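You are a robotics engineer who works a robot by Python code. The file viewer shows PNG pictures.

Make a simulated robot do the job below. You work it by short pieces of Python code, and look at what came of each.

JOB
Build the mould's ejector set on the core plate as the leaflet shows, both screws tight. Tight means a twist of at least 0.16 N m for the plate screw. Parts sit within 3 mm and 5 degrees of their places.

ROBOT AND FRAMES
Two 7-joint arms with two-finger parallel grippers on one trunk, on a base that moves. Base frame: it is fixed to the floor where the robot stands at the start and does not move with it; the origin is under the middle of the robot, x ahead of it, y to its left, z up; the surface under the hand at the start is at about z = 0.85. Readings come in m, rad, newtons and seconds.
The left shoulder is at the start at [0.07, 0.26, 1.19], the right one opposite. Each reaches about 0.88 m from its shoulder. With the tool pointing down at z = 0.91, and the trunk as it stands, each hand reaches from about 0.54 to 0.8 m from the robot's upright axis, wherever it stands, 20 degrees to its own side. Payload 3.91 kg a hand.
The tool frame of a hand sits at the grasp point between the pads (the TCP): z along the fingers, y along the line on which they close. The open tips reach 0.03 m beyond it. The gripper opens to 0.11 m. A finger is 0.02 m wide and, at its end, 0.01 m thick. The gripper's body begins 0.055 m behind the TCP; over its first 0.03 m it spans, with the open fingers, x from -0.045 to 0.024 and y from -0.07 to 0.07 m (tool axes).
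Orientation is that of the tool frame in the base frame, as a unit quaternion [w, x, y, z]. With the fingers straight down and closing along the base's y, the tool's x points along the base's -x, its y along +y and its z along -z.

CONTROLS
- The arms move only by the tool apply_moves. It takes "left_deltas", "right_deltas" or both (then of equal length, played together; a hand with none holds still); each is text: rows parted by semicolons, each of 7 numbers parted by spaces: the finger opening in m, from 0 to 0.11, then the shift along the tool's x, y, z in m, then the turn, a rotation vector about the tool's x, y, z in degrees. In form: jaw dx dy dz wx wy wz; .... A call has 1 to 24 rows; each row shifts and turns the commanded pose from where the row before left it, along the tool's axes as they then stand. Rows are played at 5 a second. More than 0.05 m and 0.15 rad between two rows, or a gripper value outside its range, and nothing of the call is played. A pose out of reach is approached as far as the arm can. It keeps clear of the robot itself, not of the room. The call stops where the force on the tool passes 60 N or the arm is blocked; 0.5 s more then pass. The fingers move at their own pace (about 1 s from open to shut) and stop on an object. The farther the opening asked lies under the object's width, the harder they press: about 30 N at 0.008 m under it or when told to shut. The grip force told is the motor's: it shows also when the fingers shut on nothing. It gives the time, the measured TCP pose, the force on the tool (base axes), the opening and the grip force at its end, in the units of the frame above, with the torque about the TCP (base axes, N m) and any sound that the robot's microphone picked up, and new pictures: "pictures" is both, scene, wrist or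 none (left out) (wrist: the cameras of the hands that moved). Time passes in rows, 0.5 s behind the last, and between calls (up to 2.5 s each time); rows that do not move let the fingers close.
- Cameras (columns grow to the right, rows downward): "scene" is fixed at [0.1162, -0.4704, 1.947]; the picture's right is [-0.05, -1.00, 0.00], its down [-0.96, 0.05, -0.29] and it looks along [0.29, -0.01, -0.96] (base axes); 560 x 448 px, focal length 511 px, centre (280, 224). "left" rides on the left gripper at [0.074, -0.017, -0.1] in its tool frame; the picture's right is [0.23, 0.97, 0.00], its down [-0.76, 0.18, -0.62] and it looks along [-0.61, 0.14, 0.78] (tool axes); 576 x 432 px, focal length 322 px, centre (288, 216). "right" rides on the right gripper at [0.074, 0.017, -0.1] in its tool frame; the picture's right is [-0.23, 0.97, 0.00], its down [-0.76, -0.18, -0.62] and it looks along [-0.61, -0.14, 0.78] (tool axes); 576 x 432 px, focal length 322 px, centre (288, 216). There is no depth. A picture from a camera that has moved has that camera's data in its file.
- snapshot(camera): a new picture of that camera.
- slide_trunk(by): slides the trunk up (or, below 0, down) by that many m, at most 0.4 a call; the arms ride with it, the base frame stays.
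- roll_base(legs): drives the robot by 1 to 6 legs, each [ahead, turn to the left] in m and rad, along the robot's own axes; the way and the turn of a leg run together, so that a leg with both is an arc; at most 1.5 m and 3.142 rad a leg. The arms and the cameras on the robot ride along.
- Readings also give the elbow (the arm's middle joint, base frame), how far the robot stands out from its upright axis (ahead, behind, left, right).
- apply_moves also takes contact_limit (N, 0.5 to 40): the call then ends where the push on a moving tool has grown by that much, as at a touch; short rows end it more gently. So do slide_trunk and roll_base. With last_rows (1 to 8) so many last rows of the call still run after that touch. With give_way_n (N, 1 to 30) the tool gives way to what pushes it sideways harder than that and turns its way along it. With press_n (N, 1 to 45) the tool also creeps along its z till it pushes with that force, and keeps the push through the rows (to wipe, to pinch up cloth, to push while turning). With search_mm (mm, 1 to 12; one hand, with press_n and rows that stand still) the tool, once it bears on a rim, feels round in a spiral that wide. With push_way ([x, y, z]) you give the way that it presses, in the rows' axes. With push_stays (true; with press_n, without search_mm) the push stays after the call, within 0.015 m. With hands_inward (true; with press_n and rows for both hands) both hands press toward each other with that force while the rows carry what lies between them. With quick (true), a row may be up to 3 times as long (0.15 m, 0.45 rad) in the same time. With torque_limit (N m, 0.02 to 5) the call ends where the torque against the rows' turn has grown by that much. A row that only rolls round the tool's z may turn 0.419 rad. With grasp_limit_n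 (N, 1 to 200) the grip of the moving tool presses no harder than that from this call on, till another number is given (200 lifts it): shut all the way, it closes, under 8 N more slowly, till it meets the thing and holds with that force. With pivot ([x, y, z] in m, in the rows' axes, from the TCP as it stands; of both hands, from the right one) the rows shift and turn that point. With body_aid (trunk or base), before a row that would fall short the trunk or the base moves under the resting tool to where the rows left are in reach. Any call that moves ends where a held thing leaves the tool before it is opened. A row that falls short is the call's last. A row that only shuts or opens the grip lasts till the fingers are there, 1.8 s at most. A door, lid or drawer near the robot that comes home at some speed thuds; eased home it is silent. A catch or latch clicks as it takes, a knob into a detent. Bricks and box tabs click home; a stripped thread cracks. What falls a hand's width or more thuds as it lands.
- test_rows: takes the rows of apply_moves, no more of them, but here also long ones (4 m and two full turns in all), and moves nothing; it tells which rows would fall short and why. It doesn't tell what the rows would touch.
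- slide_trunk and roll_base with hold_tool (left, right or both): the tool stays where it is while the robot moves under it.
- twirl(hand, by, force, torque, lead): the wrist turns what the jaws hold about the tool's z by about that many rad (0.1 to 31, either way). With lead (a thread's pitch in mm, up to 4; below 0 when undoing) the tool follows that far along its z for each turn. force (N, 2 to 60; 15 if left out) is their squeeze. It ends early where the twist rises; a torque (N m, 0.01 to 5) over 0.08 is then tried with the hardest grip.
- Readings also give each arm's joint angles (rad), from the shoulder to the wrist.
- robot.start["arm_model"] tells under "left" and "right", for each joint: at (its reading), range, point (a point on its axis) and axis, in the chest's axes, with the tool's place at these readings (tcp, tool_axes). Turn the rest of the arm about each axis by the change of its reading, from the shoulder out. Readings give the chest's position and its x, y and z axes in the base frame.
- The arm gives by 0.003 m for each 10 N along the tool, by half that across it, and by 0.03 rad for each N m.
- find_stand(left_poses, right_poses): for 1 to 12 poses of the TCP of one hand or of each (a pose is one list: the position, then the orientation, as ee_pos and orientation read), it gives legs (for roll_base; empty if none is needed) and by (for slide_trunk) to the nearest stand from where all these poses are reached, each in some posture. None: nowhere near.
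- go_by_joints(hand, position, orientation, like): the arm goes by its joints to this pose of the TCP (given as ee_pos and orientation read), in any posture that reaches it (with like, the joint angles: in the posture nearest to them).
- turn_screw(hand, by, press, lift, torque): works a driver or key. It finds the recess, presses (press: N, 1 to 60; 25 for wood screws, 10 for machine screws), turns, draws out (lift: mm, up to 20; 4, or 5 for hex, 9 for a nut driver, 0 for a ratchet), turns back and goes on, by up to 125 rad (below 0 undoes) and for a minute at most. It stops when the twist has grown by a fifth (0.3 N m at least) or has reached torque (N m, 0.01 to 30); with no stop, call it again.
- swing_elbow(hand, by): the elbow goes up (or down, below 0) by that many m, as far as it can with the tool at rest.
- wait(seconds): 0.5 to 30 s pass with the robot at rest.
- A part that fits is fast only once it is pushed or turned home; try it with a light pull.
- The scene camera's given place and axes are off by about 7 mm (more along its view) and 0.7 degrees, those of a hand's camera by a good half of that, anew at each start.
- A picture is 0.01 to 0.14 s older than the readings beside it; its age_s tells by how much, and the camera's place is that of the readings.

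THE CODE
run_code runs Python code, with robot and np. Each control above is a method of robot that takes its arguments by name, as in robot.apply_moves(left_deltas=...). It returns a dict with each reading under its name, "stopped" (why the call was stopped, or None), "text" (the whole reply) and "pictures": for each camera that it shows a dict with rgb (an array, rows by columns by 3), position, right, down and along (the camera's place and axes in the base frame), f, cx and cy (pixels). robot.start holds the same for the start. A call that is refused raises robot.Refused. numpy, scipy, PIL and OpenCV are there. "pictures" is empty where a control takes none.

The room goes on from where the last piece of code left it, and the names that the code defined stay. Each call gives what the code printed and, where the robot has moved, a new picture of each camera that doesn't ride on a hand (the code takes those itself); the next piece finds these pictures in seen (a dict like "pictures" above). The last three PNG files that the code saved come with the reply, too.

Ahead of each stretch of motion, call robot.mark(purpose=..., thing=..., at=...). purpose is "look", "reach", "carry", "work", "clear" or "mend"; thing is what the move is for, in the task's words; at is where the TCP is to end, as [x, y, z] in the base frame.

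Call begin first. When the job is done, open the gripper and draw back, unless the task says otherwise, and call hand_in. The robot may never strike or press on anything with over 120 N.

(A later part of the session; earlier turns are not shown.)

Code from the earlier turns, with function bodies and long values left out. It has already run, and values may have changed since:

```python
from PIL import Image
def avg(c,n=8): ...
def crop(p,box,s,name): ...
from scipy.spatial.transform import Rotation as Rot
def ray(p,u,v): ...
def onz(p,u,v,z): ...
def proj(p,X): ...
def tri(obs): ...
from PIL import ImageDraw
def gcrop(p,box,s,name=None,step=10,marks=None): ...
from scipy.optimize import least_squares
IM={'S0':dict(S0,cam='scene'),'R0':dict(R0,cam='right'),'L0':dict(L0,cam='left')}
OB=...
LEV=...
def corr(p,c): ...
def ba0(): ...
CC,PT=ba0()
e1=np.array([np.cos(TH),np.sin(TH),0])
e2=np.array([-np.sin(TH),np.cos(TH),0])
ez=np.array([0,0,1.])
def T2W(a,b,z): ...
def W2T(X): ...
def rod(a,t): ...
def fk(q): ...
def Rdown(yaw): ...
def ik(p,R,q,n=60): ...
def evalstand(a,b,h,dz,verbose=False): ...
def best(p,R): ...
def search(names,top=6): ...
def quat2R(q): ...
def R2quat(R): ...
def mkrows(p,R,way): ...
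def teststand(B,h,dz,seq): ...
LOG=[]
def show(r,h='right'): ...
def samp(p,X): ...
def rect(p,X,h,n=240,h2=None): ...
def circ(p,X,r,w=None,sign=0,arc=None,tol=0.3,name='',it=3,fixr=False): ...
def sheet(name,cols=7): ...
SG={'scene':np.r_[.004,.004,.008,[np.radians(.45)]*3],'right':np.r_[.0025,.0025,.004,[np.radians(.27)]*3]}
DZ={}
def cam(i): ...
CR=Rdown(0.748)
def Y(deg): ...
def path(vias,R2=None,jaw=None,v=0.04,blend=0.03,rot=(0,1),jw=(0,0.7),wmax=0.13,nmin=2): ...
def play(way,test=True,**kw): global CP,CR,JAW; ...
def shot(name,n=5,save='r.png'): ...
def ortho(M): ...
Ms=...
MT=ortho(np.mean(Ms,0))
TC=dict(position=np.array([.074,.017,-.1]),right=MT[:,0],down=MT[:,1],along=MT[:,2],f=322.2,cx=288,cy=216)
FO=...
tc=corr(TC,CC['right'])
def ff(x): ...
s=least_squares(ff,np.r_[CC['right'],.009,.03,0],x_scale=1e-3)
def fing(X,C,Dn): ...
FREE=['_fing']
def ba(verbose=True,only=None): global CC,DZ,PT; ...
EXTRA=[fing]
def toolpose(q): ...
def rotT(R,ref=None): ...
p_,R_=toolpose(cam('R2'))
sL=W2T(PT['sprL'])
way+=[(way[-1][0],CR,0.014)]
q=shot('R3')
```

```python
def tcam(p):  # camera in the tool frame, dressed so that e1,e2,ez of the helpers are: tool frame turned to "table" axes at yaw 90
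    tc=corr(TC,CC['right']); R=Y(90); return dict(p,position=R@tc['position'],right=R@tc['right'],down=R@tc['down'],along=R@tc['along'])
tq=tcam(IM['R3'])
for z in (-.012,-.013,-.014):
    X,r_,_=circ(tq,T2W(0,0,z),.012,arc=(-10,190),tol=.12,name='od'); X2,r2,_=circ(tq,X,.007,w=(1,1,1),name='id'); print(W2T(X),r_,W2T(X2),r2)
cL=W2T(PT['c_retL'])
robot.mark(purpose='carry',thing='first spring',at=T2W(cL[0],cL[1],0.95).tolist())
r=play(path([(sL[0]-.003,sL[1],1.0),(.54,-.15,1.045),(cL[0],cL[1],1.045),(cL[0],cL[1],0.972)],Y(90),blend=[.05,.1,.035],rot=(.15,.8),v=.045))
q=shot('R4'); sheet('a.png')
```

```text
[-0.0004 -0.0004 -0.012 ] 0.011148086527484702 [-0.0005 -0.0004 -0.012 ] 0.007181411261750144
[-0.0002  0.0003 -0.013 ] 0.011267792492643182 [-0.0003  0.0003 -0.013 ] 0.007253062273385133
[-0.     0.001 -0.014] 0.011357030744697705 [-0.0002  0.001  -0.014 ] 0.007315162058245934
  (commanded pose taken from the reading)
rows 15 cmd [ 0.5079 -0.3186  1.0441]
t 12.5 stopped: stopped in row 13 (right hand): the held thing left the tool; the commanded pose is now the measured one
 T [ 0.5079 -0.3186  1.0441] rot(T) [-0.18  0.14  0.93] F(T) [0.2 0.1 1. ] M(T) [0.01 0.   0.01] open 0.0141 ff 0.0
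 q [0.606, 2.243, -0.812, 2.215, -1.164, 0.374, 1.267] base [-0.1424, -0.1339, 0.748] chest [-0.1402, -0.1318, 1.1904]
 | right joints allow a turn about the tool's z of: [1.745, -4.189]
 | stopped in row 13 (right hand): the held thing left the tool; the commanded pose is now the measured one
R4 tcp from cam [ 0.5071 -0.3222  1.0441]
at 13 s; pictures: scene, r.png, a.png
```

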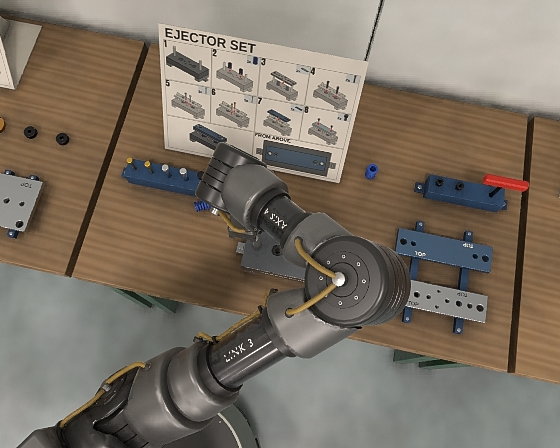

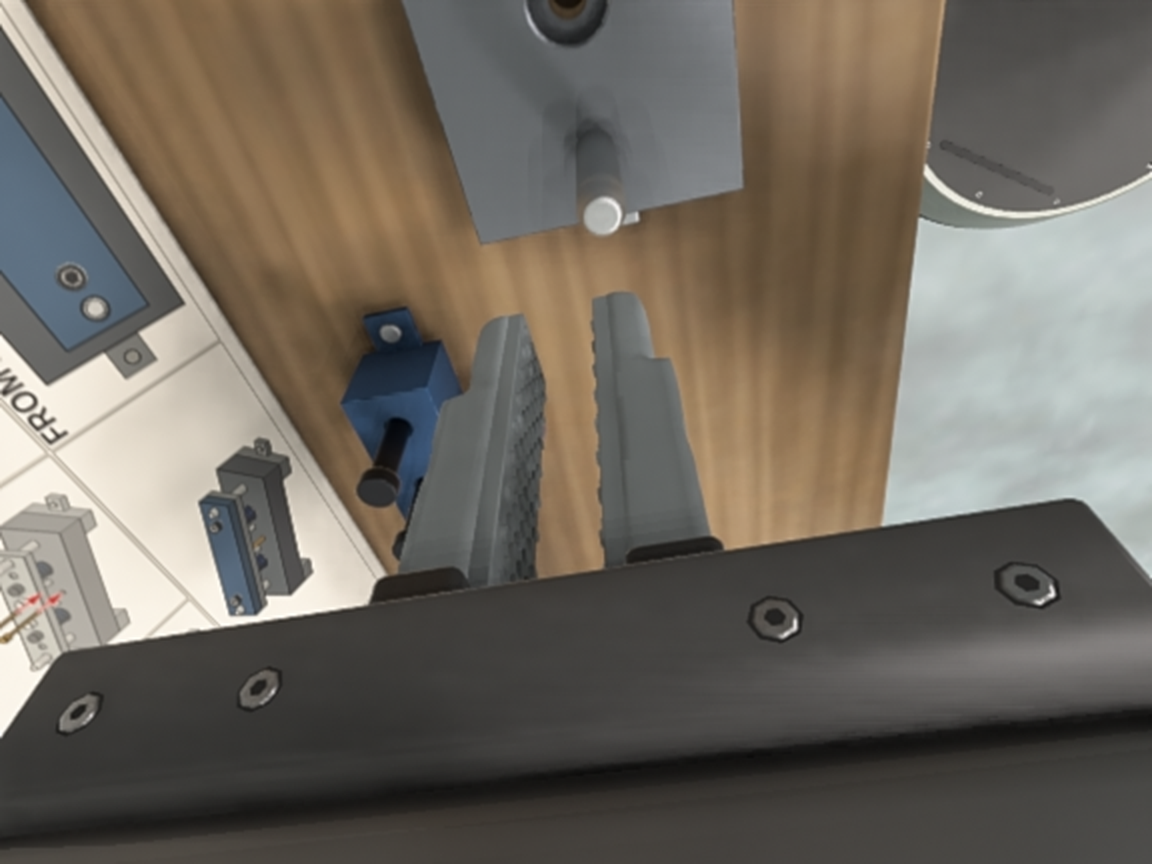

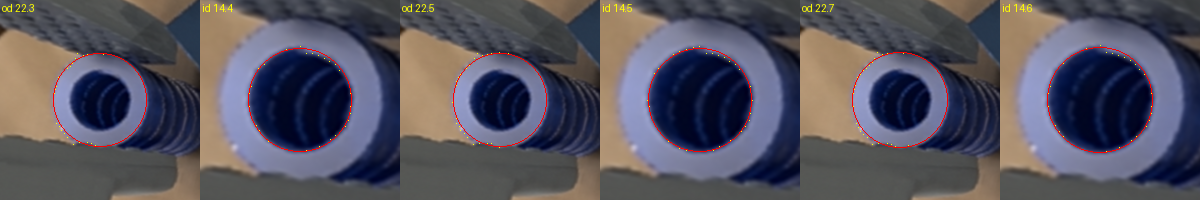

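```python
print(r['text'])
S3=avg('scene',10); IM['S3']=dict(S3,cam='scene'); Sc=cam('S3')
gcrop(S3,(160,160,260,240),12,'a.png')
print(W2T(onz(Sc,201,206,.861)))
```

```text
time: 12.5
left_ee_pos: [0.2401, 0.1218, 1.177]
left_orientation: [-0.002, -0.365, 0.931, 0.0]
left_force: [0.1, -0.2, -1.5]
left_moment: [-0.03, 0.05, 0.0]
left_opening: 0.1101
left_finger_force: 0.0
left_joint angles: [2.501, -0.225, -2.068, 1.478, -0.878, 0.96, -2.892]
left_elbow: [-0.0247, 0.1794, 1.4733]
right_ee_pos: [0.4089, -0.4385, 1.0441]
right_orientation: [-0.002, -0.616, 0.788, 0.0]
right_force: [0.2, 0.0, 1.0]
right_moment: [0.01, 0.0, 0.01]
right_opening: 0.0141
right_finger_force: 0.0
right_joint angles: [0.606, 2.243, -0.812, 2.215, -1.164, 0.374, 1.267]
right_elbow: [0.2215, -0.578, 1.382]
right joints allow a turn about the tool's z of: [1.745, -4.189]
trunk travel left (down, up): [-0.7, 0.24]
robot x, y, heading: [-0.1424, -0.1339, 0.748]
stands out: [0.505, 0.284, 0.328, 0.66]
chest position: [-0.1402, -0.1318, 1.1904]
chest axes: [[0.7331, 0.6802, -0.0034], [-0.6802, 0.7331, 0.0003], [0.0027, 0.0021, 1.0]]
stopped in row 13 (right hand): the held thing left the tool; the commanded pose is now the measured one
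[ 0.5714 -0.181   0.861 ]
at 13 s; pictures: a.png
```

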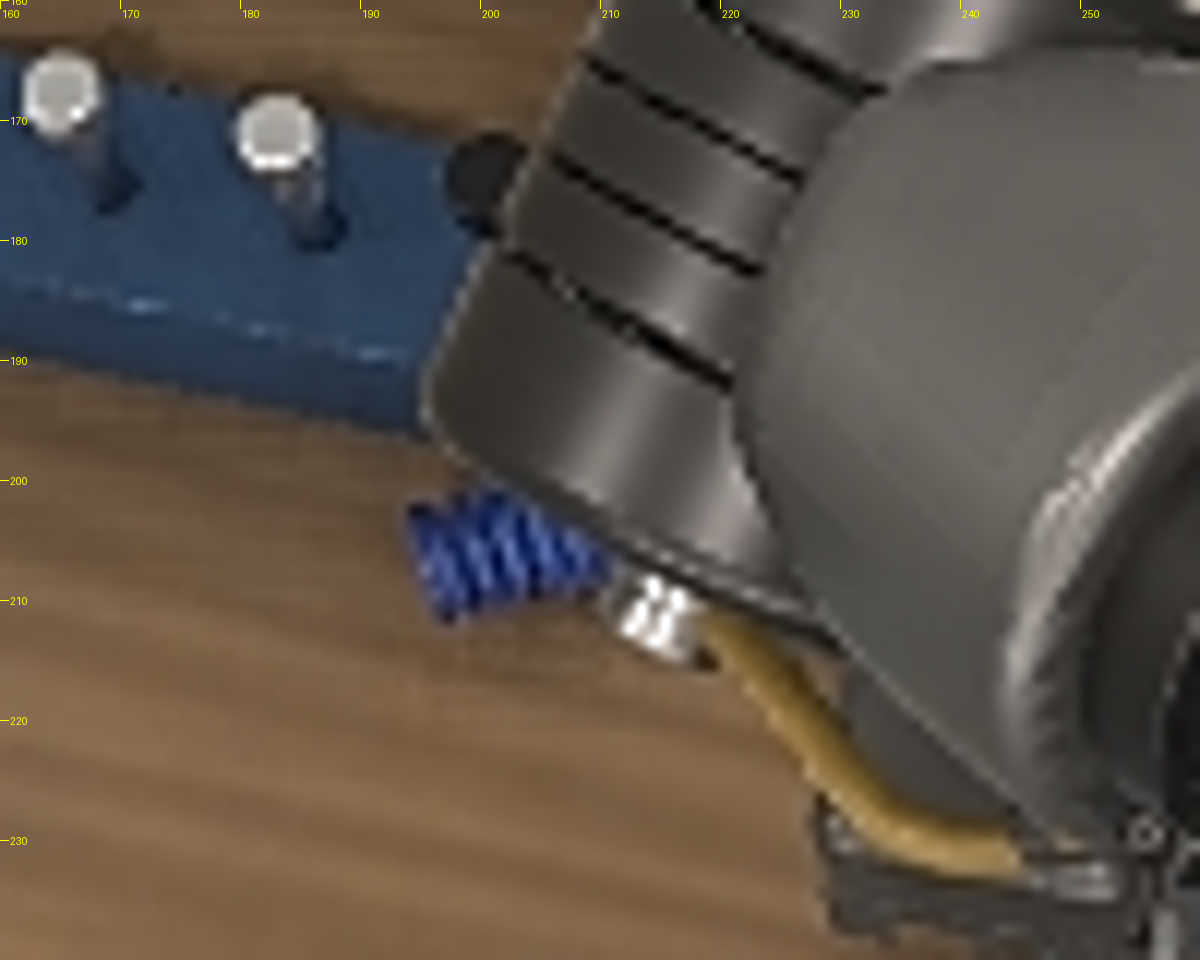

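```python
tc=corr(TC,CC['right'])
def onx(p,u,v,x): o,d=ray(p,u,v); return o+d*(x-o[0])/d[0]
for uv in [(32,327),(540,250),(288,286),(0,372),(576,290)]: print(uv,onx(tc,*uv,0.024),onz(tc,*uv,-0.055))
# finger outline (near side x=+0.01), opening 0.041 picture
for uv in [(326,142.7),(345,139),(351,144),(360,171.5),(373,172),(385,208),(404,258)]: print(uv,onx(tc,*uv,0.0105)-[0,.0205,0])
# pose of R3,R4 and rack corners
OB['R3']={}; OB['R4']={}
q=corr(IM['R4'],CC['right'])
X,r_,OB['R4']['pilL']=circ(q,onz(q,301.5,108,PT['pilL'][2]),.0053,name='pil',w=(-1,-1,-1)); print(W2T(X),r_)
q=corr(IM['R3'],CC['right'])
X,r_,OB['R3']['gold1']=circ(q,onz(q,158,162,PT['gold1'][2]),.0058,name='g',tol=.15); print(W2T(X),r_)
im=Image.new('RGB',(1600,900)); im.paste(gcrop(IM['R4'],(160,140,260,260),7),(0,0)); im.paste(gcrop(IM['R4'],(220,0,385,130),5),(720,0)); im.save('b.png')
gcrop(IM['R3'],(100,60,340,230),6,'c.png'); sheet('a.png')
```

```text
(32, 327) [ 0.024  -0.0515 -0.0562] [ 0.0225 -0.0536 -0.055 ]
(540, 250) [ 0.024   0.0533 -0.0562] [ 0.0225  0.0544 -0.055 ]
(288, 286) [ 0.024   0.0073 -0.0557] [ 0.0232  0.0072 -0.055 ]
(0, 372) [ 0.024  -0.0518 -0.0662] [ 0.0058 -0.0776 -0.055 ]
(576, 290) [ 0.024   0.0535 -0.0651] [ 0.0083  0.0645 -0.055 ]
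(326, 142.7) [0.0105 0.0003 0.0283]
(345, 139) [0.0105 0.0083 0.028 ]
(351, 144) [0.0105 0.01   0.0226]
(360, 171.5) [0.0105 0.0099 0.0013]
(373, 172) [ 0.0105  0.014  -0.0006]
(385, 208) [ 0.0105  0.0134 -0.0209]
(404, 258) [ 0.0105  0.0133 -0.0413]
[ 0.4953 -0.3322  0.9704] 0.005074955595329562
[ 0.615  -0.0207  0.94  ] 0.005780094682630547
at 13 s; pictures: b.png, c.png, a.png
```

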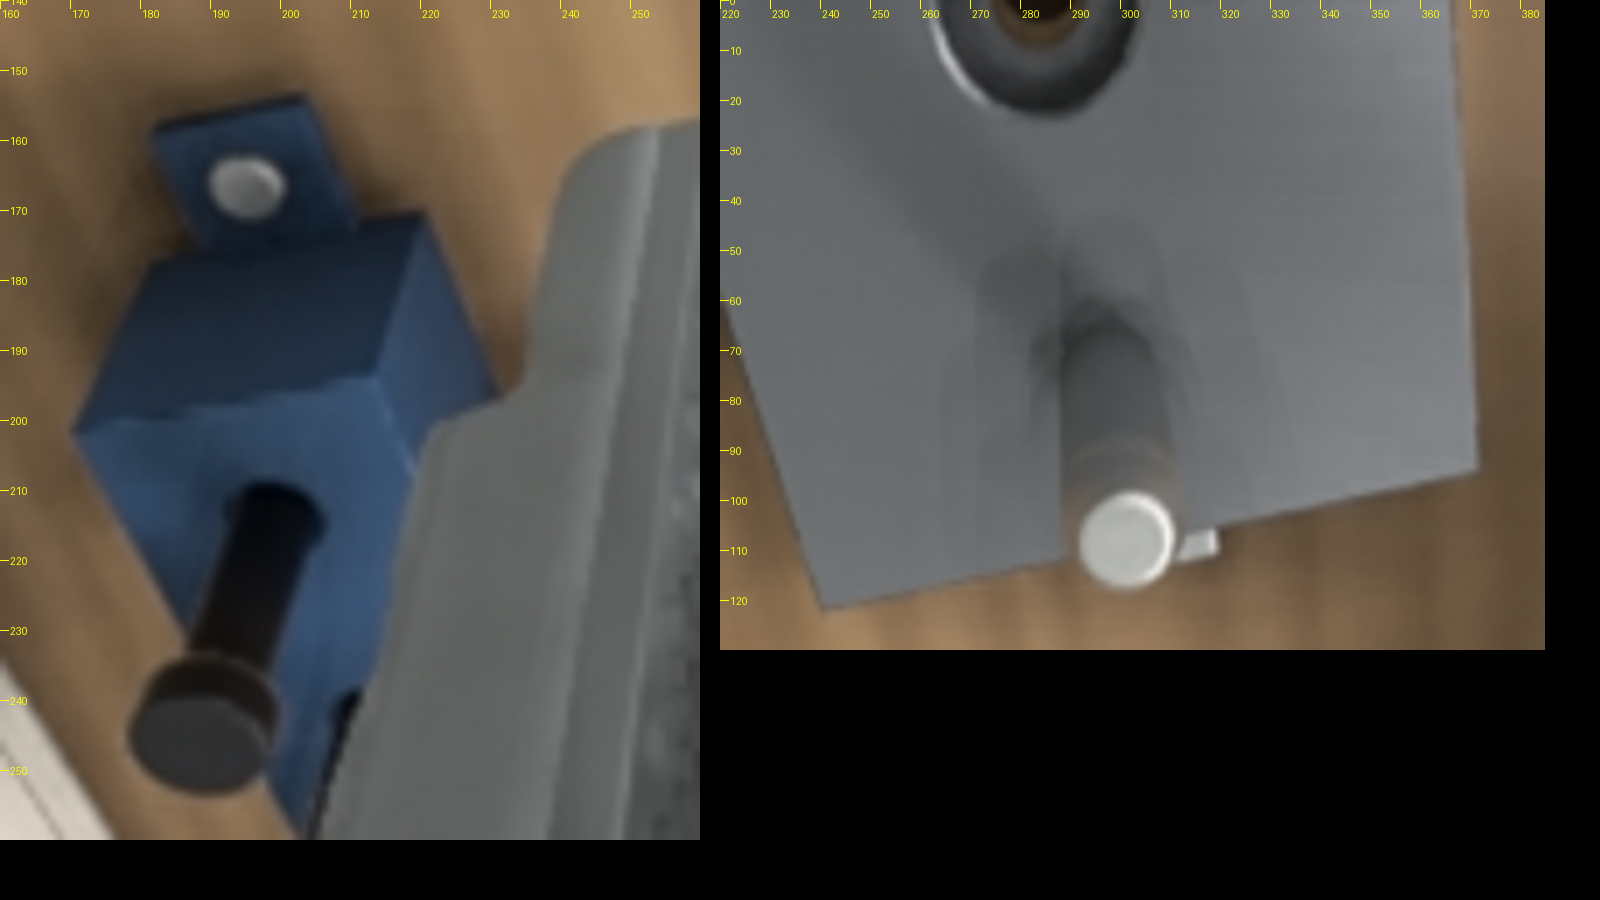

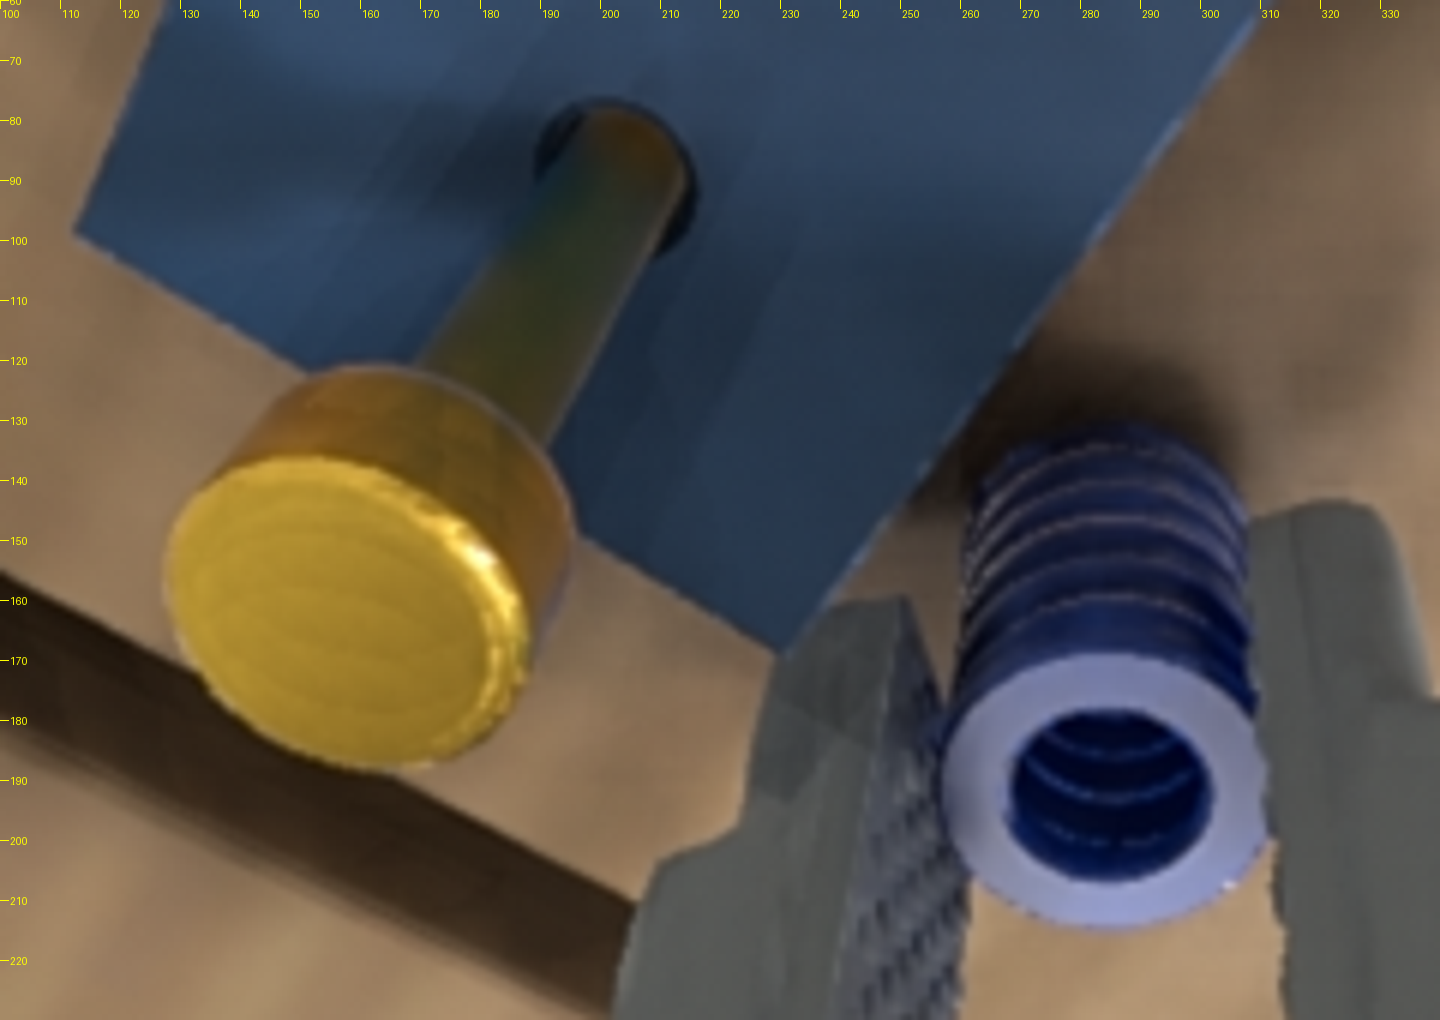

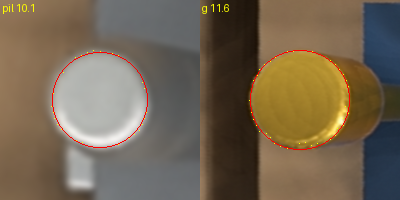

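```python
OB['R4'].update(k_NR=(213.5,193.3),k_FR=(170,201.7),k_NRb=(220.8,170),pinbolt=(195,166.6),c_FL=(240.3,122),c_NL=(371.6,94))
OB['R3'].update(k_NL=(230.5,169.5),k_FL=(112,98.7)); OB['R2'].update(k_NL=(233.8,110),k_FL=(150.3,53))
OB['R1'].update(k_NR=(129.8,76.5),k_FR=(111.3,103.3),k_NL=(282.5,198),k_NRb=(142,65.7)); OB['R0'].update(k_NR=(365.5,183),k_FR=(360,207),k_NL=(532.5,186.5),k_NRb=(360.5,167))
LEV.append(['k_NR','k_FR','k_NL','k_FL'])
ba(only=('k_','gold','pil','c_ret','blk','sil','c_N','c_F','spr'))
for i in ['R2','R3','R4']:
    p_,R_=toolpose(cam(i)); print(i,W2T(p_),W2T(IM[i]['CP']),rotT(R_,IM[i]['CR']))
Sc=cam('S3')
for uv in [(193.6,202.3),(196.7,212.1),(210.3,208.8),(201.5,200.7)]: print(W2T(onz(Sc,*uv,.8605)))
```

```text
res R0 {'c_NL': [0.9, -1.0], 'c_FL': [0.9, -0.8], 'blk2': [-1.8, -0.1], 'k_NL': [0.5, 7.4], 'k_NRb': [-0.0, 0.9]}
 res R1 {'blk1': [1.5, 0.4], 'pinbolt': [1.4, 1.1], 'k_NR': [-3.9, -2.8], 'k_FR': [-3.1, -3.3], 'k_NL': [-4.7, 4.5], 'k_NRb': [-14.5, -17.3]}
 res R2 {'gold1': [-0.2, 3.6], 'k_NL': [-0.1, -1.6], 'k_FL': [2.6, -0.4]}
 res R4 {'k_NR': [2.3, 3.5], 'k_FR': [3.2, 2.1], 'k_NRb': [17.1, 11.8], 'pinbolt': [-0.2, -1.3], 'c_NL': [-0.8, -0.4]}
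chi2 1396.5 127 right [ 2.1207 -1.3393  0.7016] [-0.3128  0.0733  0.1686] sd [0.31 0.69 0.91] [0.14 0.11 0.08]
blk1 [ 0.615  -0.1827  0.9408] [1.1 0.8 1.8]
blk2 [ 0.6156 -0.2236  0.9408] [1.2 1.  1.8]
c_FL [ 0.5448 -0.304   0.9058] [1.1 0.7 2.2]
c_FR [ 0.545  -0.5341  0.9057] [1.1 1.4 2.2]
c_NL [ 0.4453 -0.3043  0.906 ] [0.8 0.8 2.2]
c_NR [ 0.4465 -0.5331  0.9056] [0.9 1.3 2.2]
c_retL [ 0.4957 -0.3743  0.9056] [1.  0.8 2.2]
c_retR [ 0.4954 -0.4639  0.9056] [0.9 1.  2.2]
gold1 [ 0.6139 -0.0238  0.9438] [1.1 1.  1.5]
gold2 [ 0.6144 -0.0638  0.9434] [1.2 0.9 1.6]
k_FL [ 0.6321 -0.0124  0.9127] [1.5 1.4 2.8]
k_FR [ 0.6246 -0.2459  0.9125] [2.3 0.8 2.8]
k_NL [ 0.5953 -0.012   0.9121] [1.  1.6 2.8]
k_NR [ 0.5847 -0.245   0.9124] [1.9 0.8 2.8]
k_NRb [ 0.561  -0.2556  0.9118] [30.6  5.8 48.3]
pilL [ 0.4945 -0.3294  0.9722] [0.8 0.6 1.9]
pilR [ 0.4948 -0.5082  0.9719] [0.9 1.1 1.9]
sil1 [ 0.6157 -0.1034  0.9414] [1.2 0.8 1.8]
sil2 [ 0.6156 -0.1435  0.9414] [1.2 0.8 1.8]
sprL [ 0.5683 -0.002   0.8868] [0.9 1.  1.6]
sprR [ 0.7324 -0.543   0.8865] [1.5 1.4 1.7]
R2 [ 0.5631 -0.0049  0.9526] [ 0.5668 -0.0011  0.955 ] [-0.32  0.23 -0.01]
R3 [ 0.5677 -0.0019  0.9008] [0.5696 0.     0.898 ] [-0.16  0.32  0.04]
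R4 [ 0.5062 -0.3189  1.0455] [ 0.5079 -0.3186  1.0441] [ 0.35 -0.    0.15]
[ 0.5762 -0.163   0.8605]
[ 0.555  -0.1758  0.8605]
[ 0.5691 -0.2038  0.8605]
[ 0.5837 -0.1795  0.8605]
at 13 s; pictures: none, as the robot has not moved
```

```python
def ba(verbose=True,only=None,its=8):
    global CC,PT,DZ
    names=sorted({n for o in OB.values() for n in o}|set(FREE)); cams=['scene','right','left']; ims=[i for i in OB if IM[i]['cam']!='scene']
    X0=[]
    for n in names:
        if n in PT: X0.append(PT[n])
        else: X0.append(tri([(cam(i),*OB[i][n]) for i in OB if n in OB[i]])[0])
    n0=18+6*len(ims); x=np.r_[np.concatenate([CC[c] for c in cams]),np.concatenate([DZ.get(i,np.zeros(6)) for i in ims]),np.ravel(X0)]
    sn=np.r_[[.001]*3,[np.radians(.12)]*3]; idx={n:k for k,n in enumerate(names)}
    OI={i:(np.array([idx[n] for n in o]),np.array(list(o.values())),np.stack([IM[i]['right'],IM[i]['down'],IM[i]['along']],1)) for i,o in OB.items() if o}
    OI={i:(a,b,ortho(c)) for i,(a,b,c) in OI.items()}; LI=[np.array([idx[n] for n in g if n in idx]) for g in LEV]
    def f(x,rep=False):
        C={c:x[6*k:6*k+6] for k,c in enumerate(cams)}; Dn=dict(zip(ims,x[18:n0].reshape(-1,6))); XX=x[n0:].reshape(-1,3); X=dict(zip(names,XX)); r=[C[c]/SG[c] for c in cams]+[(x[18:n0].reshape(-1,6)/sn).ravel()]
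        for i,(ii,uv,R) in OI.items():
            p=IM[i]; c=C[p['cam']]+Dn.get(i,0); th=np.linalg.norm(c[3:])+1e-12; Q=((XX[ii]-p['position'])@R-c[:3])@rod(c[3:]/th,th)
            e=Q[:,:2]/Q[:,2:]*p['f']+[p['cx'],p['cy']]-uv; r.append((e/0.4).ravel())
            if rep:
                bad={n:np.round(v,1).tolist() for n,v in zip(OB[i],e) if np.abs(v).max()>0.9}
                if bad: print(' res',i,bad)
        for g in LI: z=XX[g,2]; r.append((z-z.mean())/0.0002)
        for fn in EXTRA: r.append(np.atleast_1d(fn(X,C,Dn)))
        return np.concatenate(r)
    for it in range(its):
        r=f(x); J=np.stack([(f(x+1e-6*np.eye(len(x))[k])-r)/1e-6 for k in range(len(x))],1); w=1/np.sqrt(1+(r/2.5)**2)
        Hh=J.T@(J*w[:,None]); dx=-np.linalg.solve(Hh+1e1*np.eye(len(x)),J.T@(w*r)); x=x+dx
        if np.abs(dx).max()<3e-5: break
    sd=np.sqrt(np.diag(np.linalg.inv(Hh))); r=f(x,True)
    CC={c:x[6*k:6*k+6] for k,c in enumerate(cams)}; DZ=dict(zip(ims,x[18:n0].reshape(-1,6))); PT.update(zip(names,x[n0:].reshape(-1,3)))
    print('chi2',round(r@r,1),len(r)-len(x),'right',x[6:9]*1e3,np.degrees(x[9:12]),'sd',np.round(sd[6:9]*1e3,2),np.round(np.degrees(sd[9:12]),2))
    if verbose:
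        for k,n in enumerate(names):
            if only is None or n.startswith(only): print(n,W2T(PT[n]),np.round(sd[n0+3*k:n0+3+3*k]*1e3,1))
for n in list(PT):
    if n.startswith('k_'): del PT[n]
DZ={}
ba(only=('k_','gold','pil','c_ret','blk','sil','c_N','c_F','spr'))
for i in ['R2','R3','R4']:
    p_,R_=toolpose(cam(i)); print(i,W2T(p_),W2T(IM[i]['CP']),rotT(R_,IM[i]['CR']))
Sc=cam('S3')
for uv in [(193.6,202.3),(196.7,212.1),(210.3,208.8),(201.5,200.7)]: print(W2T(onz(Sc,*uv,.8605)))
```

```text
chi2 57.5 127 right [ 1.6668 -2.1462  2.0947] [-0.3307  0.228   0.1854] sd [0.32 0.55 0.74] [0.14 0.11 0.08]
blk1 [ 0.616  -0.1807  0.9381] [0.8 0.7 1.5]
blk2 [ 0.6165 -0.2205  0.9381] [0.9 0.7 1.5]
c_FL [ 0.5455 -0.3053  0.9046] [0.9 0.7 1.7]
c_FR [ 0.5449 -0.5342  0.9046] [1.  1.3 1.7]
c_NL [ 0.446  -0.3053  0.9046] [0.7 0.7 1.7]
c_NR [ 0.4464 -0.5333  0.9046] [0.9 1.3 1.7]
c_retL [ 0.4954 -0.3744  0.9046] [0.9 0.8 1.7]
c_retR [ 0.4952 -0.464   0.9046] [0.9 1.  1.7]
gold1 [ 0.6159 -0.0209  0.9387] [0.7 0.8 1.3]
gold2 [ 0.616  -0.0606  0.9387] [0.9 0.9 1.3]
k_FL [ 0.6375 -0.0018  0.8932] [0.8 0.9 1.4]
k_FR [ 0.6372 -0.24    0.8933] [0.8 0.7 1.4]
k_NL [ 0.5945 -0.0017  0.8932] [0.7 0.9 1.4]
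k_NR [ 0.594  -0.2395  0.8932] [0.7 0.7 1.4]
k_NRb [ 0.5931 -0.2401  0.8521] [0.9 0.7 1.8]
pilL [ 0.4956 -0.33    0.969 ] [0.7 0.7 1.6]
pilR [ 0.4954 -0.509   0.9691] [0.9 1.1 1.6]
sil1 [ 0.6157 -0.1009  0.94  ] [0.9 0.7 1.6]
sil2 [ 0.6156 -0.1408  0.94  ] [0.9 0.7 1.6]
sprL [0.5691 0.0008 0.8843] [0.7 0.9 1.4]
sprR [ 0.7331 -0.5432  0.8843] [1.4 1.5 1.4]
R2 [ 0.5646 -0.0029  0.9534] [ 0.5668 -0.0011  0.955 ] [-0.24  0.23  0.06]
R3 [ 0.5698 -0.0007  0.8987] [0.5696 0.     0.898 ] [-0.29  0.31  0.03]
R4 [ 0.5074 -0.3204  1.045 ] [ 0.5079 -0.3186  1.0441] [ 0.32 -0.01 -0.01]
[ 0.576  -0.1621  0.8605]
[ 0.5548 -0.175   0.8605]
[ 0.5689 -0.203   0.8605]
[ 0.5835 -0.1787  0.8605]
at 13 s; pictures: none, as the robot has not moved
```

```python
def YP(yaw,pitch): return Y(yaw)@rod(np.array([0,1.,0]),np.radians(pitch))
p_,R_=toolpose(cam('R4')); CP=(p_+np.array(LOG[-1]['right_ee_pos']))/2; print(W2T(CP),rotT(CR,Y(90)))
Rp=YP(117,45); tip=T2W(.5665,-.171,.858); g=tip-0.03*Rp[:,2]
def tst(way): return robot.test_rows(right_deltas=mkrows(CP,CR,[(p,R,.03) for p,R in way]))['text']
w1=[(g-0.12*Rp[:,2]+0.03*ez,Rp),(g-0.05*Rp[:,2],Rp),(g,Rp),(g-0.05*e1,Rp)]
print(tst(w1))
for yaw in (117,135,150,180,60,30,0):
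    R2_=YP(yaw,-45); t2=T2W(.4954,-.3744,.92); g2=t2-0.03*R2_[:,2]
    print(yaw,tst(w1+[(g-0.05*e1+0.1*ez,Rp),(T2W(.55,-.3,1.05),YP((117+yaw)/2,0)),(g2+0.06*ez,R2_),(g2,R2_)]))
```

```text
[ 0.5077 -0.3195  1.0445] [-0.18  0.14  0.93]
right hand would fall short: row 1, 2, 3, 4 (row 1: joint 2, 5 at its end (1 is at the shoulder); short by 0.022 m and 0.087 rad; the last pose is in reach with the trunk moved by -0.05 m; with body_aid the robot looks for a place from which the rows are in reach)
117 right hand would fall short: row 1, 2, 3, 4 (row 1: joint 2, 5 at its end (1 is at the shoulder); short by 0.022 m and 0.087 rad; another posture of the arm reaches the last pose; with body_aid the robot looks for a place from which the rows are in reach)
135 right hand would fall short: row 1, 2, 3, 4 (row 1: joint 2, 5 at its end (1 is at the shoulder); short by 0.022 m and 0.087 rad; another posture of the arm reaches the last pose; with body_aid the robot looks for a place from which the rows are in reach)
150 right hand would fall short: row 1, 2, 3, 4 (row 1: joint 2, 5 at its end (1 is at the shoulder); short by 0.022 m and 0.087 rad; another posture of the arm reaches the last pose; with body_aid the robot looks for a place from which the rows are in reach)
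180 right hand would fall short: row 1, 2, 3, 4 (row 1: joint 2, 5 at its end (1 is at the shoulder); short by 0.022 m and 0.087 rad; another posture of the arm reaches the last pose; with body_aid the robot looks for a place from which the rows are in reach)
60 right hand would fall short: row 1, 2, 3, 4, 7, 8 (row 1: joint 2, 5 at its end (1 is at the shoulder); short by 0.022 m and 0.087 rad; another posture of the arm reaches the last pose; with body_aid the robot looks for a place from which the rows are in reach)
30 right hand would fall short: row 1, 2, 3, 4, 7, 8 (row 1: joint 2, 5 at its end (1 is at the shoulder); short by 0.022 m and 0.087 rad; another posture of the arm reaches the last pose; with body_aid the robot looks for a place from which the rows are in reach)
0 right hand would fall short: row 1, 2, 3, 4, 7, 8 (row 1: joint 2, 5 at its end (1 is at the shoulder); short by 0.022 m and 0.087 rad; the last pose is in reach with the trunk moved by 0.05 m; with body_aid the robot looks for a place from which the rows are in reach)
at 13 s; pictures: scene
```

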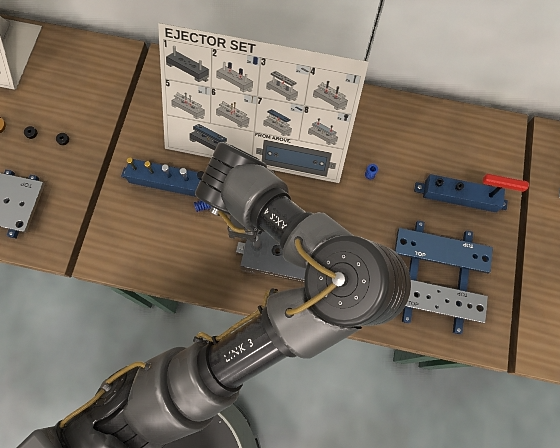

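```python
def tst(way,dz=0): 
    t=robot.test_rows(right_deltas=mkrows(CP,CR,[(p-dz*ez,R,.03) for p,R in way]))['text']; return 'ok' if 'every row' in t else t[29:130]
for pit in (45,40,35,30,25):
  Rp=YP(117,pit); g=tip-0.03*Rp[:,2]
  for dz in (0,-.05,-.1):
    w1=[(g+0.13*ez,Rp),(g-0.03*Rp[:,2]+.01*ez,Rp),(g,Rp),(g-0.03*e1-.02*e2,Rp)]
    R2_=YP(135,pit-90); t2=T2W(.4954,-.3744,.92); g2=t2-0.03*R2_[:,2]
    print(pit,dz,tst(w1+[(g-0.03*e1-.02*e2+0.08*ez,Rp),(T2W(.55,-.3,1.0),YP(126,pit-45)),(g2+0.06*ez,R2_),(g2,R2_)],dz))
```

```text
45 0 row 3, 4 (row 3: joint 1, 2 at its end (1 is at the shoulder); short by 0.018 m and 0.0 rad; another 
45 -0.05 ok
45 -0.1 row 1, 2 (row 1: joint 2, 5 at its end (1 is at the shoulder); short by 0.012 m and 0.052 rad; anothe
40 0 ok
40 -0.05 ok
40 -0.1 ok
35 0 ok
35 -0.05 ok
35 -0.1 ok
30 0 ok
30 -0.05 ok
30 -0.1 ok
25 0 ok
25 -0.05 ok
25 -0.1 ok
at 13 s; pictures: scene
```

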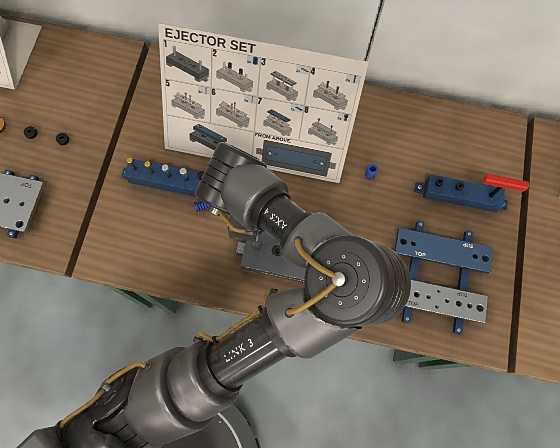

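```python
Rp=YP(117,38); g=tip-0.03*Rp[:,2]; hov=g-0.025*Rp[:,2]+.012*ez-0.003*e1
robot.mark(purpose='mend',thing='fallen first spring',at=g.tolist())
r=play(path([W2T(g+0.13*ez-0.015*e1),W2T(hov)],Rp,0.030,blend=.07,rot=(0,.8),v=.04))
q=shot('R5')
```

```text
rows 11 cmd [ 0.5481 -0.1408  0.9133]
t 15.4 stopped: None
 T [ 0.5482 -0.1403  0.9152] rot(T) [-36.91  -9.19  26.01] F(T) [ 0.1 -0.4 -0.3] M(T) [-0.02  0.    0.03] open 0.03 ff 0.1
 q [-1.028, 2.52, 0.234, 1.993, -1.175, 0.089, 1.583] base [-0.1423, -0.1339, 0.748] chest [-0.1422, -0.1333, 1.1897]
 | right joints allow a turn about the tool's z of: [1.396, -4.538]
R5 tcp from cam [ 0.5472 -0.1427  0.9149]
at 15 s; pictures: scene, r.png
```

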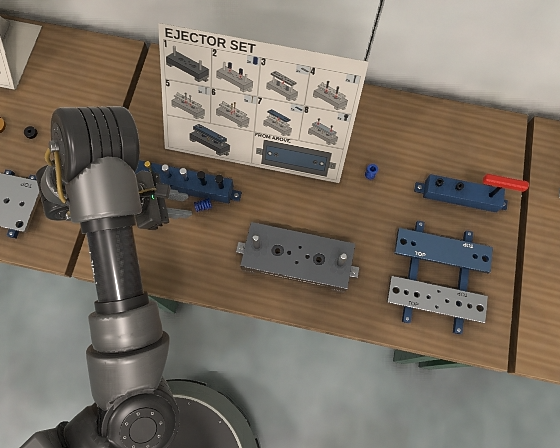

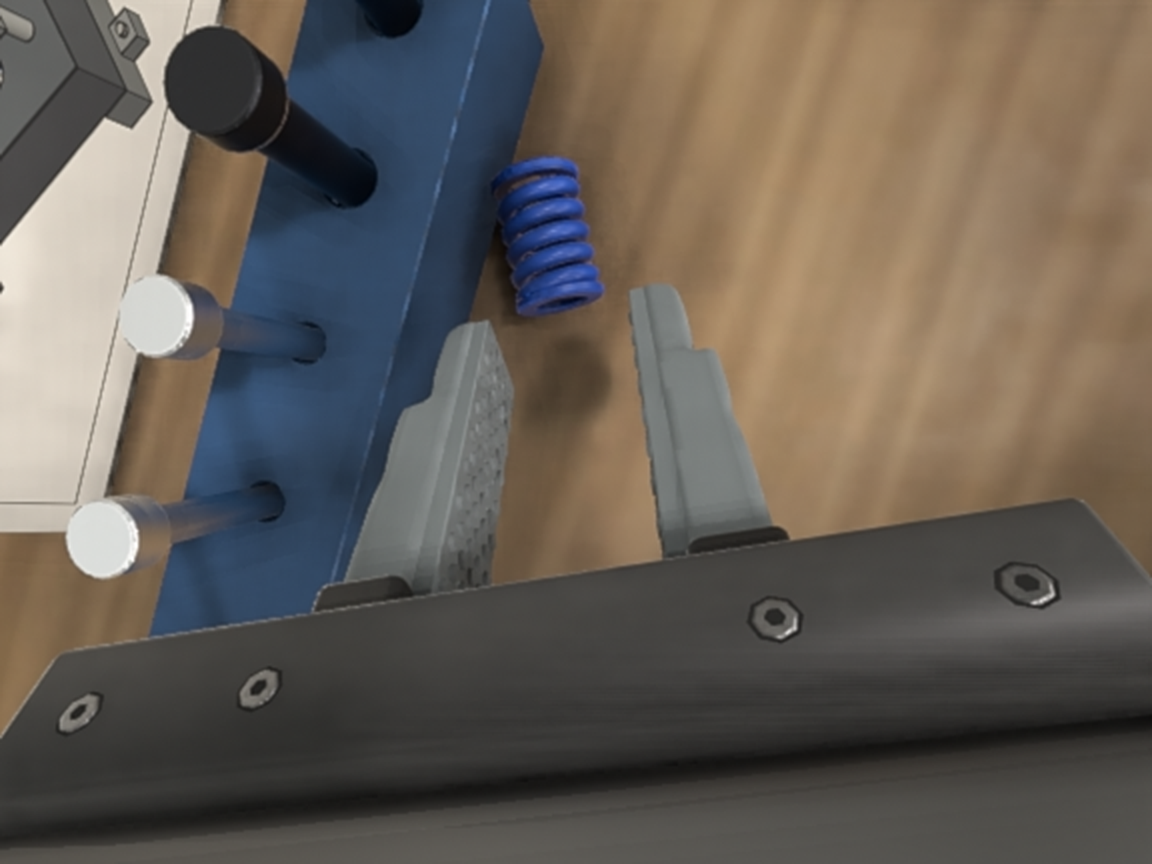

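```python
OB['R5']={}
for n,uv,rr in [('sil1',(103,538),.0066),('sil2',(155,316),.0066),('blk1',(213,81),.0085)]:
    X,r_,OB['R5'][n]=circ(q,onz(q,uv[0]/2,uv[1]/2,PT[n][2]),rr,name=n,tol=.15,sign=(-1 if n[0]=='s' else 0),arc=None if n[0]=='s' else (-100,110)); print(n,W2T(X),r_)
OB['R5']['k_NRb']=(271.8,23.5)
sheet('a.png'); ba(only=('k_N','sil','blk','c_ret'))
q=cam('R5'); p_,R_=toolpose(q); print(W2T(p_),W2T(CP),rotT(R_))
def topview(q,c,h,name=None,n=900,pts=None,step=.01):
    im=Image.fromarray(rect(q,T2W(*c),h,n)); d=ImageDraw.Draw(im); k=n/2/h
    for v in np.arange(np.ceil((c[0]-h)/step)*step,c[0]+h,step): y=n/2-(v-c[0])*k; d.line([(0,y),(10,y)],fill='yellow'); d.text((12,y-5),'%.3f'%v,fill='yellow')
    for v in np.arange(np.ceil((c[1]-h)/step)*step,c[1]+h,step): x=n/2-(v-c[1])*k; d.line([(x,0),(x,10)],fill='yellow'); d.text((x-14,12),'%.3f'%v,fill='yellow')
    if pts is not None:
        for a_,b_ in pts: x,y=n/2-(b_-c[1])*k,n/2-(a_-c[0])*k; d.line([(x-5,y),(x+5,y)],fill='red'); d.line([(x,y-5),(x,y+5)],fill='red')
    if name: im.save(name)
    return im
topview(q,(.575,-.185,.8615),.03,'b.png')
```

```text
sil1 [ 0.6146 -0.1026  0.94  ] 0.006863087396870892
sil2 [ 0.6146 -0.1418  0.94  ] 0.006807311305522115
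blk1 [ 0.6164 -0.1815  0.9381] 0.00882979692900787
chi2 67.6 135 right [ 1.6476 -2.0521  1.9356] [-0.3244  0.2322  0.1957] sd [0.3  0.52 0.7 ] [0.13 0.11 0.07]
blk1 [ 0.6162 -0.1809  0.9388] [0.7 0.6 1.2]
blk2 [ 0.6161 -0.2207  0.9387] [0.8 0.6 1.2]
c_retL [ 0.4954 -0.3746  0.9046] [0.8 0.8 1.6]
c_retR [ 0.4952 -0.4643  0.9046] [0.8 1.  1.6]
k_NL [ 0.5945 -0.0019  0.8932] [0.6 0.8 1.2]
k_NR [ 0.594  -0.2396  0.8932] [0.7 0.6 1.2]
k_NRb [ 0.5934 -0.24    0.8512] [0.7 0.6 1.3]
sil1 [ 0.6159 -0.1012  0.9391] [0.7 0.6 1.2]
sil2 [ 0.6158 -0.141   0.9391] [0.7 0.6 1.2]
[ 0.5469 -0.1421  0.9153] [ 0.5481 -0.1408  0.9133] [ 0.43 -0.04  0.09]
at 15 s; pictures: a.png, b.png
```

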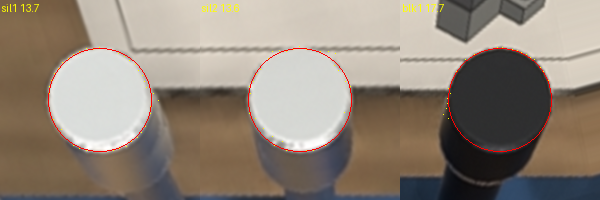

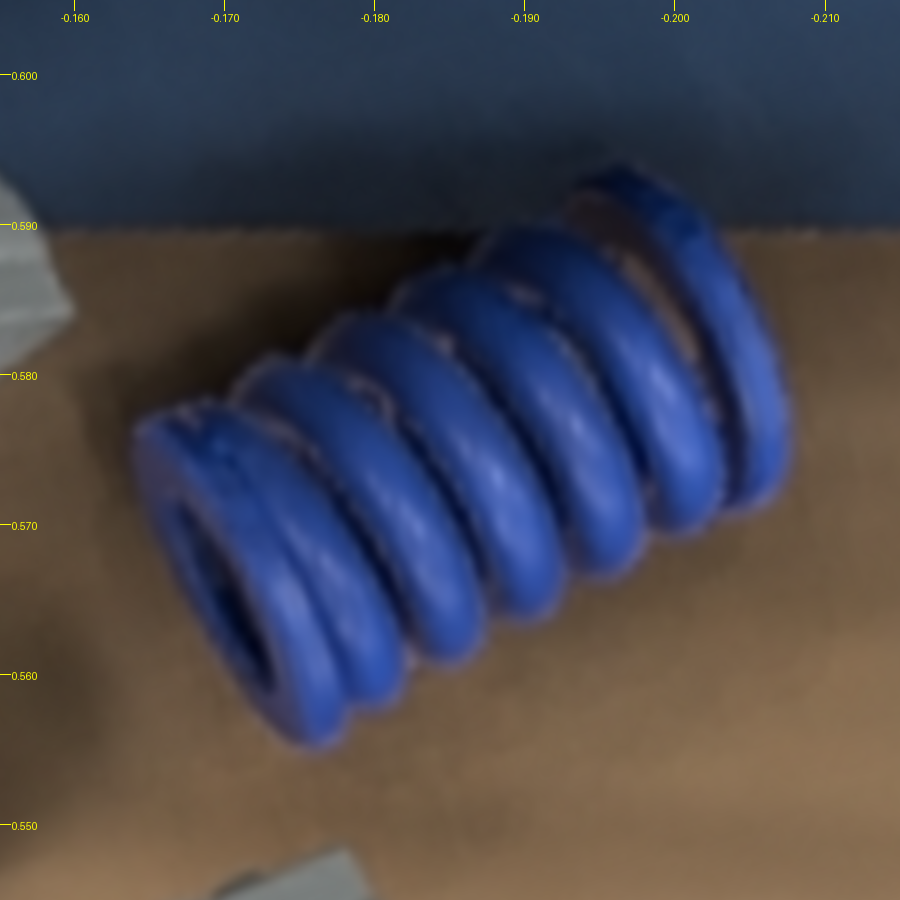

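```python
CP=p_.copy()
Rp=YP(119,38); uu=np.array([np.sin(np.radians(29)),-np.cos(np.radians(29)),0]); nn=np.array([np.cos(np.radians(29)),np.sin(np.radians(29)),0])
tipT=np.array([.5653,-.1698,.8592])+0.0062*uu-0.0013*nn; g=T2W(*tipT)-0.03*Rp[:,2]
r=play(path([W2T(g-0.016*Rp[:,2]),W2T(g)],Rp,v=.012,blend=.008,rot=(0,.6)),contact_limit=6)
q=shot('R6')
```

```text
rows 6 cmd [ 0.5582 -0.1597  0.8828]
t 17.5 stopped: None
 T [ 0.5588 -0.1593  0.8826] rot(T) [-36.79  -9.94  28.08] F(T) [ 0.1 -0.8 -0.2] M(T) [-0.01 -0.02  0.02] open 0.03 ff 0.2
 q [-1.117, 2.44, 0.271, 1.958, -1.196, -0.024, 1.529] base [-0.1423, -0.1339, 0.748] chest [-0.1432, -0.1334, 1.1909]
 | right joints allow a turn about the tool's z of: [1.396, -4.538]
R6 tcp from cam [ 0.5588 -0.1584  0.8814]
at 18 s; pictures: scene, r.png
```

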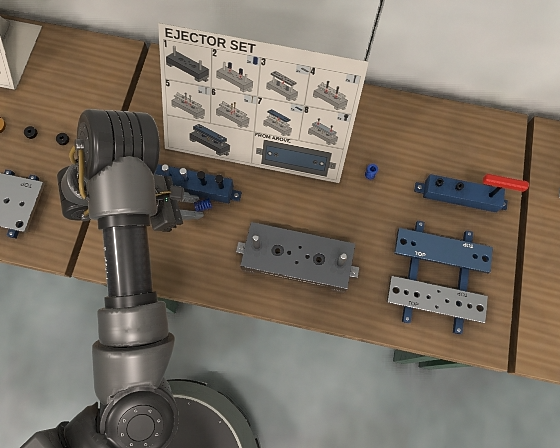

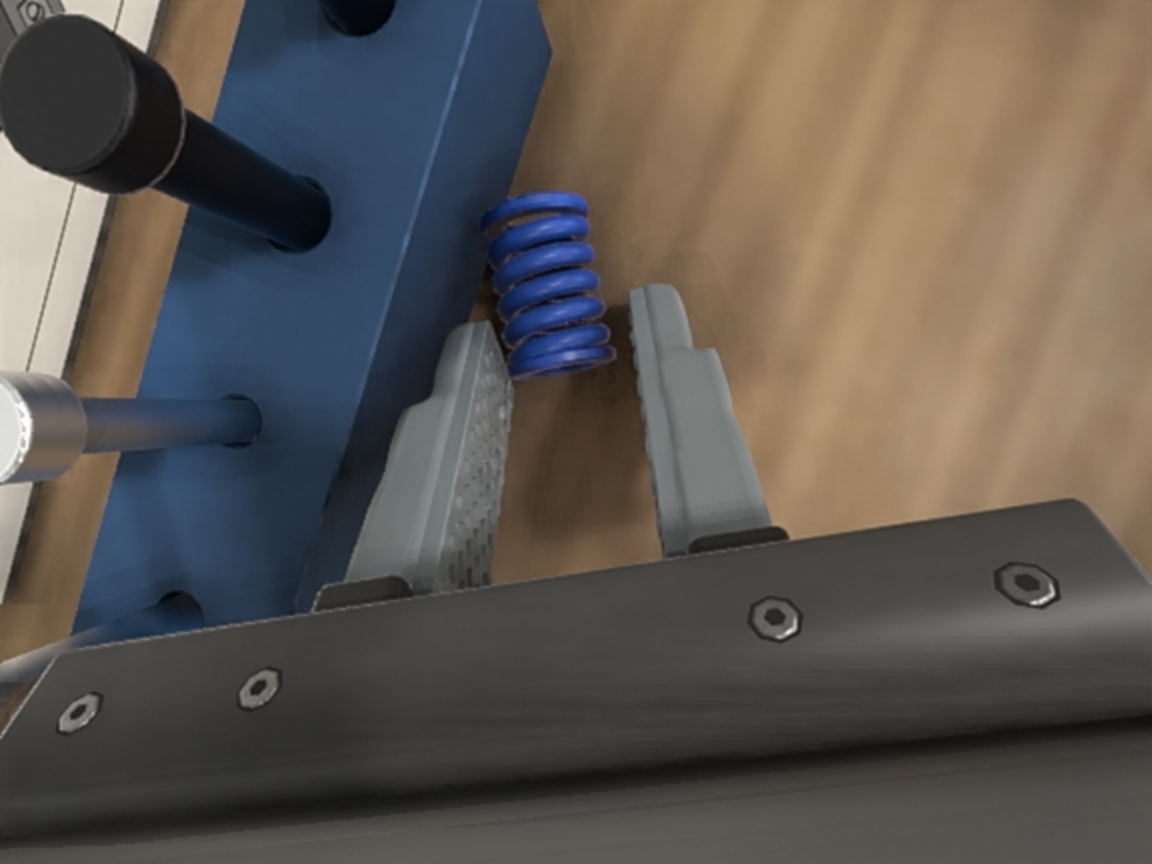

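```python
c0=W2T(CP)
r=play([(CP,CR,0.0)],grasp_limit_n=20)
r=play(path([c0+[-.02,-.008,.0005]],v=.008))
q=shot('R7')
```

```text
rows 1 cmd [ 0.5582 -0.1597  0.8828]
t 18.3 stopped: None
 T [ 0.5597 -0.1602  0.8838] rot(T) [-36.79  -9.94  28.08] F(T) [0.1 0.1 0.4] M(T) [-0.02  0.01 -0.03] open 0.0234 ff 17.3
 q [-1.115, 2.44, 0.271, 1.957, -1.197, -0.023, 1.525] base [-0.1423, -0.1339, 0.748] chest [-0.1433, -0.1334, 1.191]
 | right joints allow a turn about the tool's z of: [1.396, -4.538]
rows 5 cmd [ 0.5382 -0.1677  0.8833]
t 19.7 stopped: None
 T [ 0.5383 -0.1668  0.8841] rot(T) [-36.64  -9.75  28.  ] F(T) [-1.2 -0.1  0.8] M(T) [ 0.04  0.01 -0.02] open 0.0234 ff 17.4
 q [-1.11, 2.438, 0.272, 2.042, -1.204, -0.049, 1.602] base [-0.1423, -0.1339, 0.748] chest [-0.1431, -0.1336, 1.1909]
 | right joints allow a turn about the tool's z of: [1.396, -4.538]
R7 tcp from cam [ 0.5392 -0.1682  0.8824]
at 20 s; pictures: scene, r.png
```

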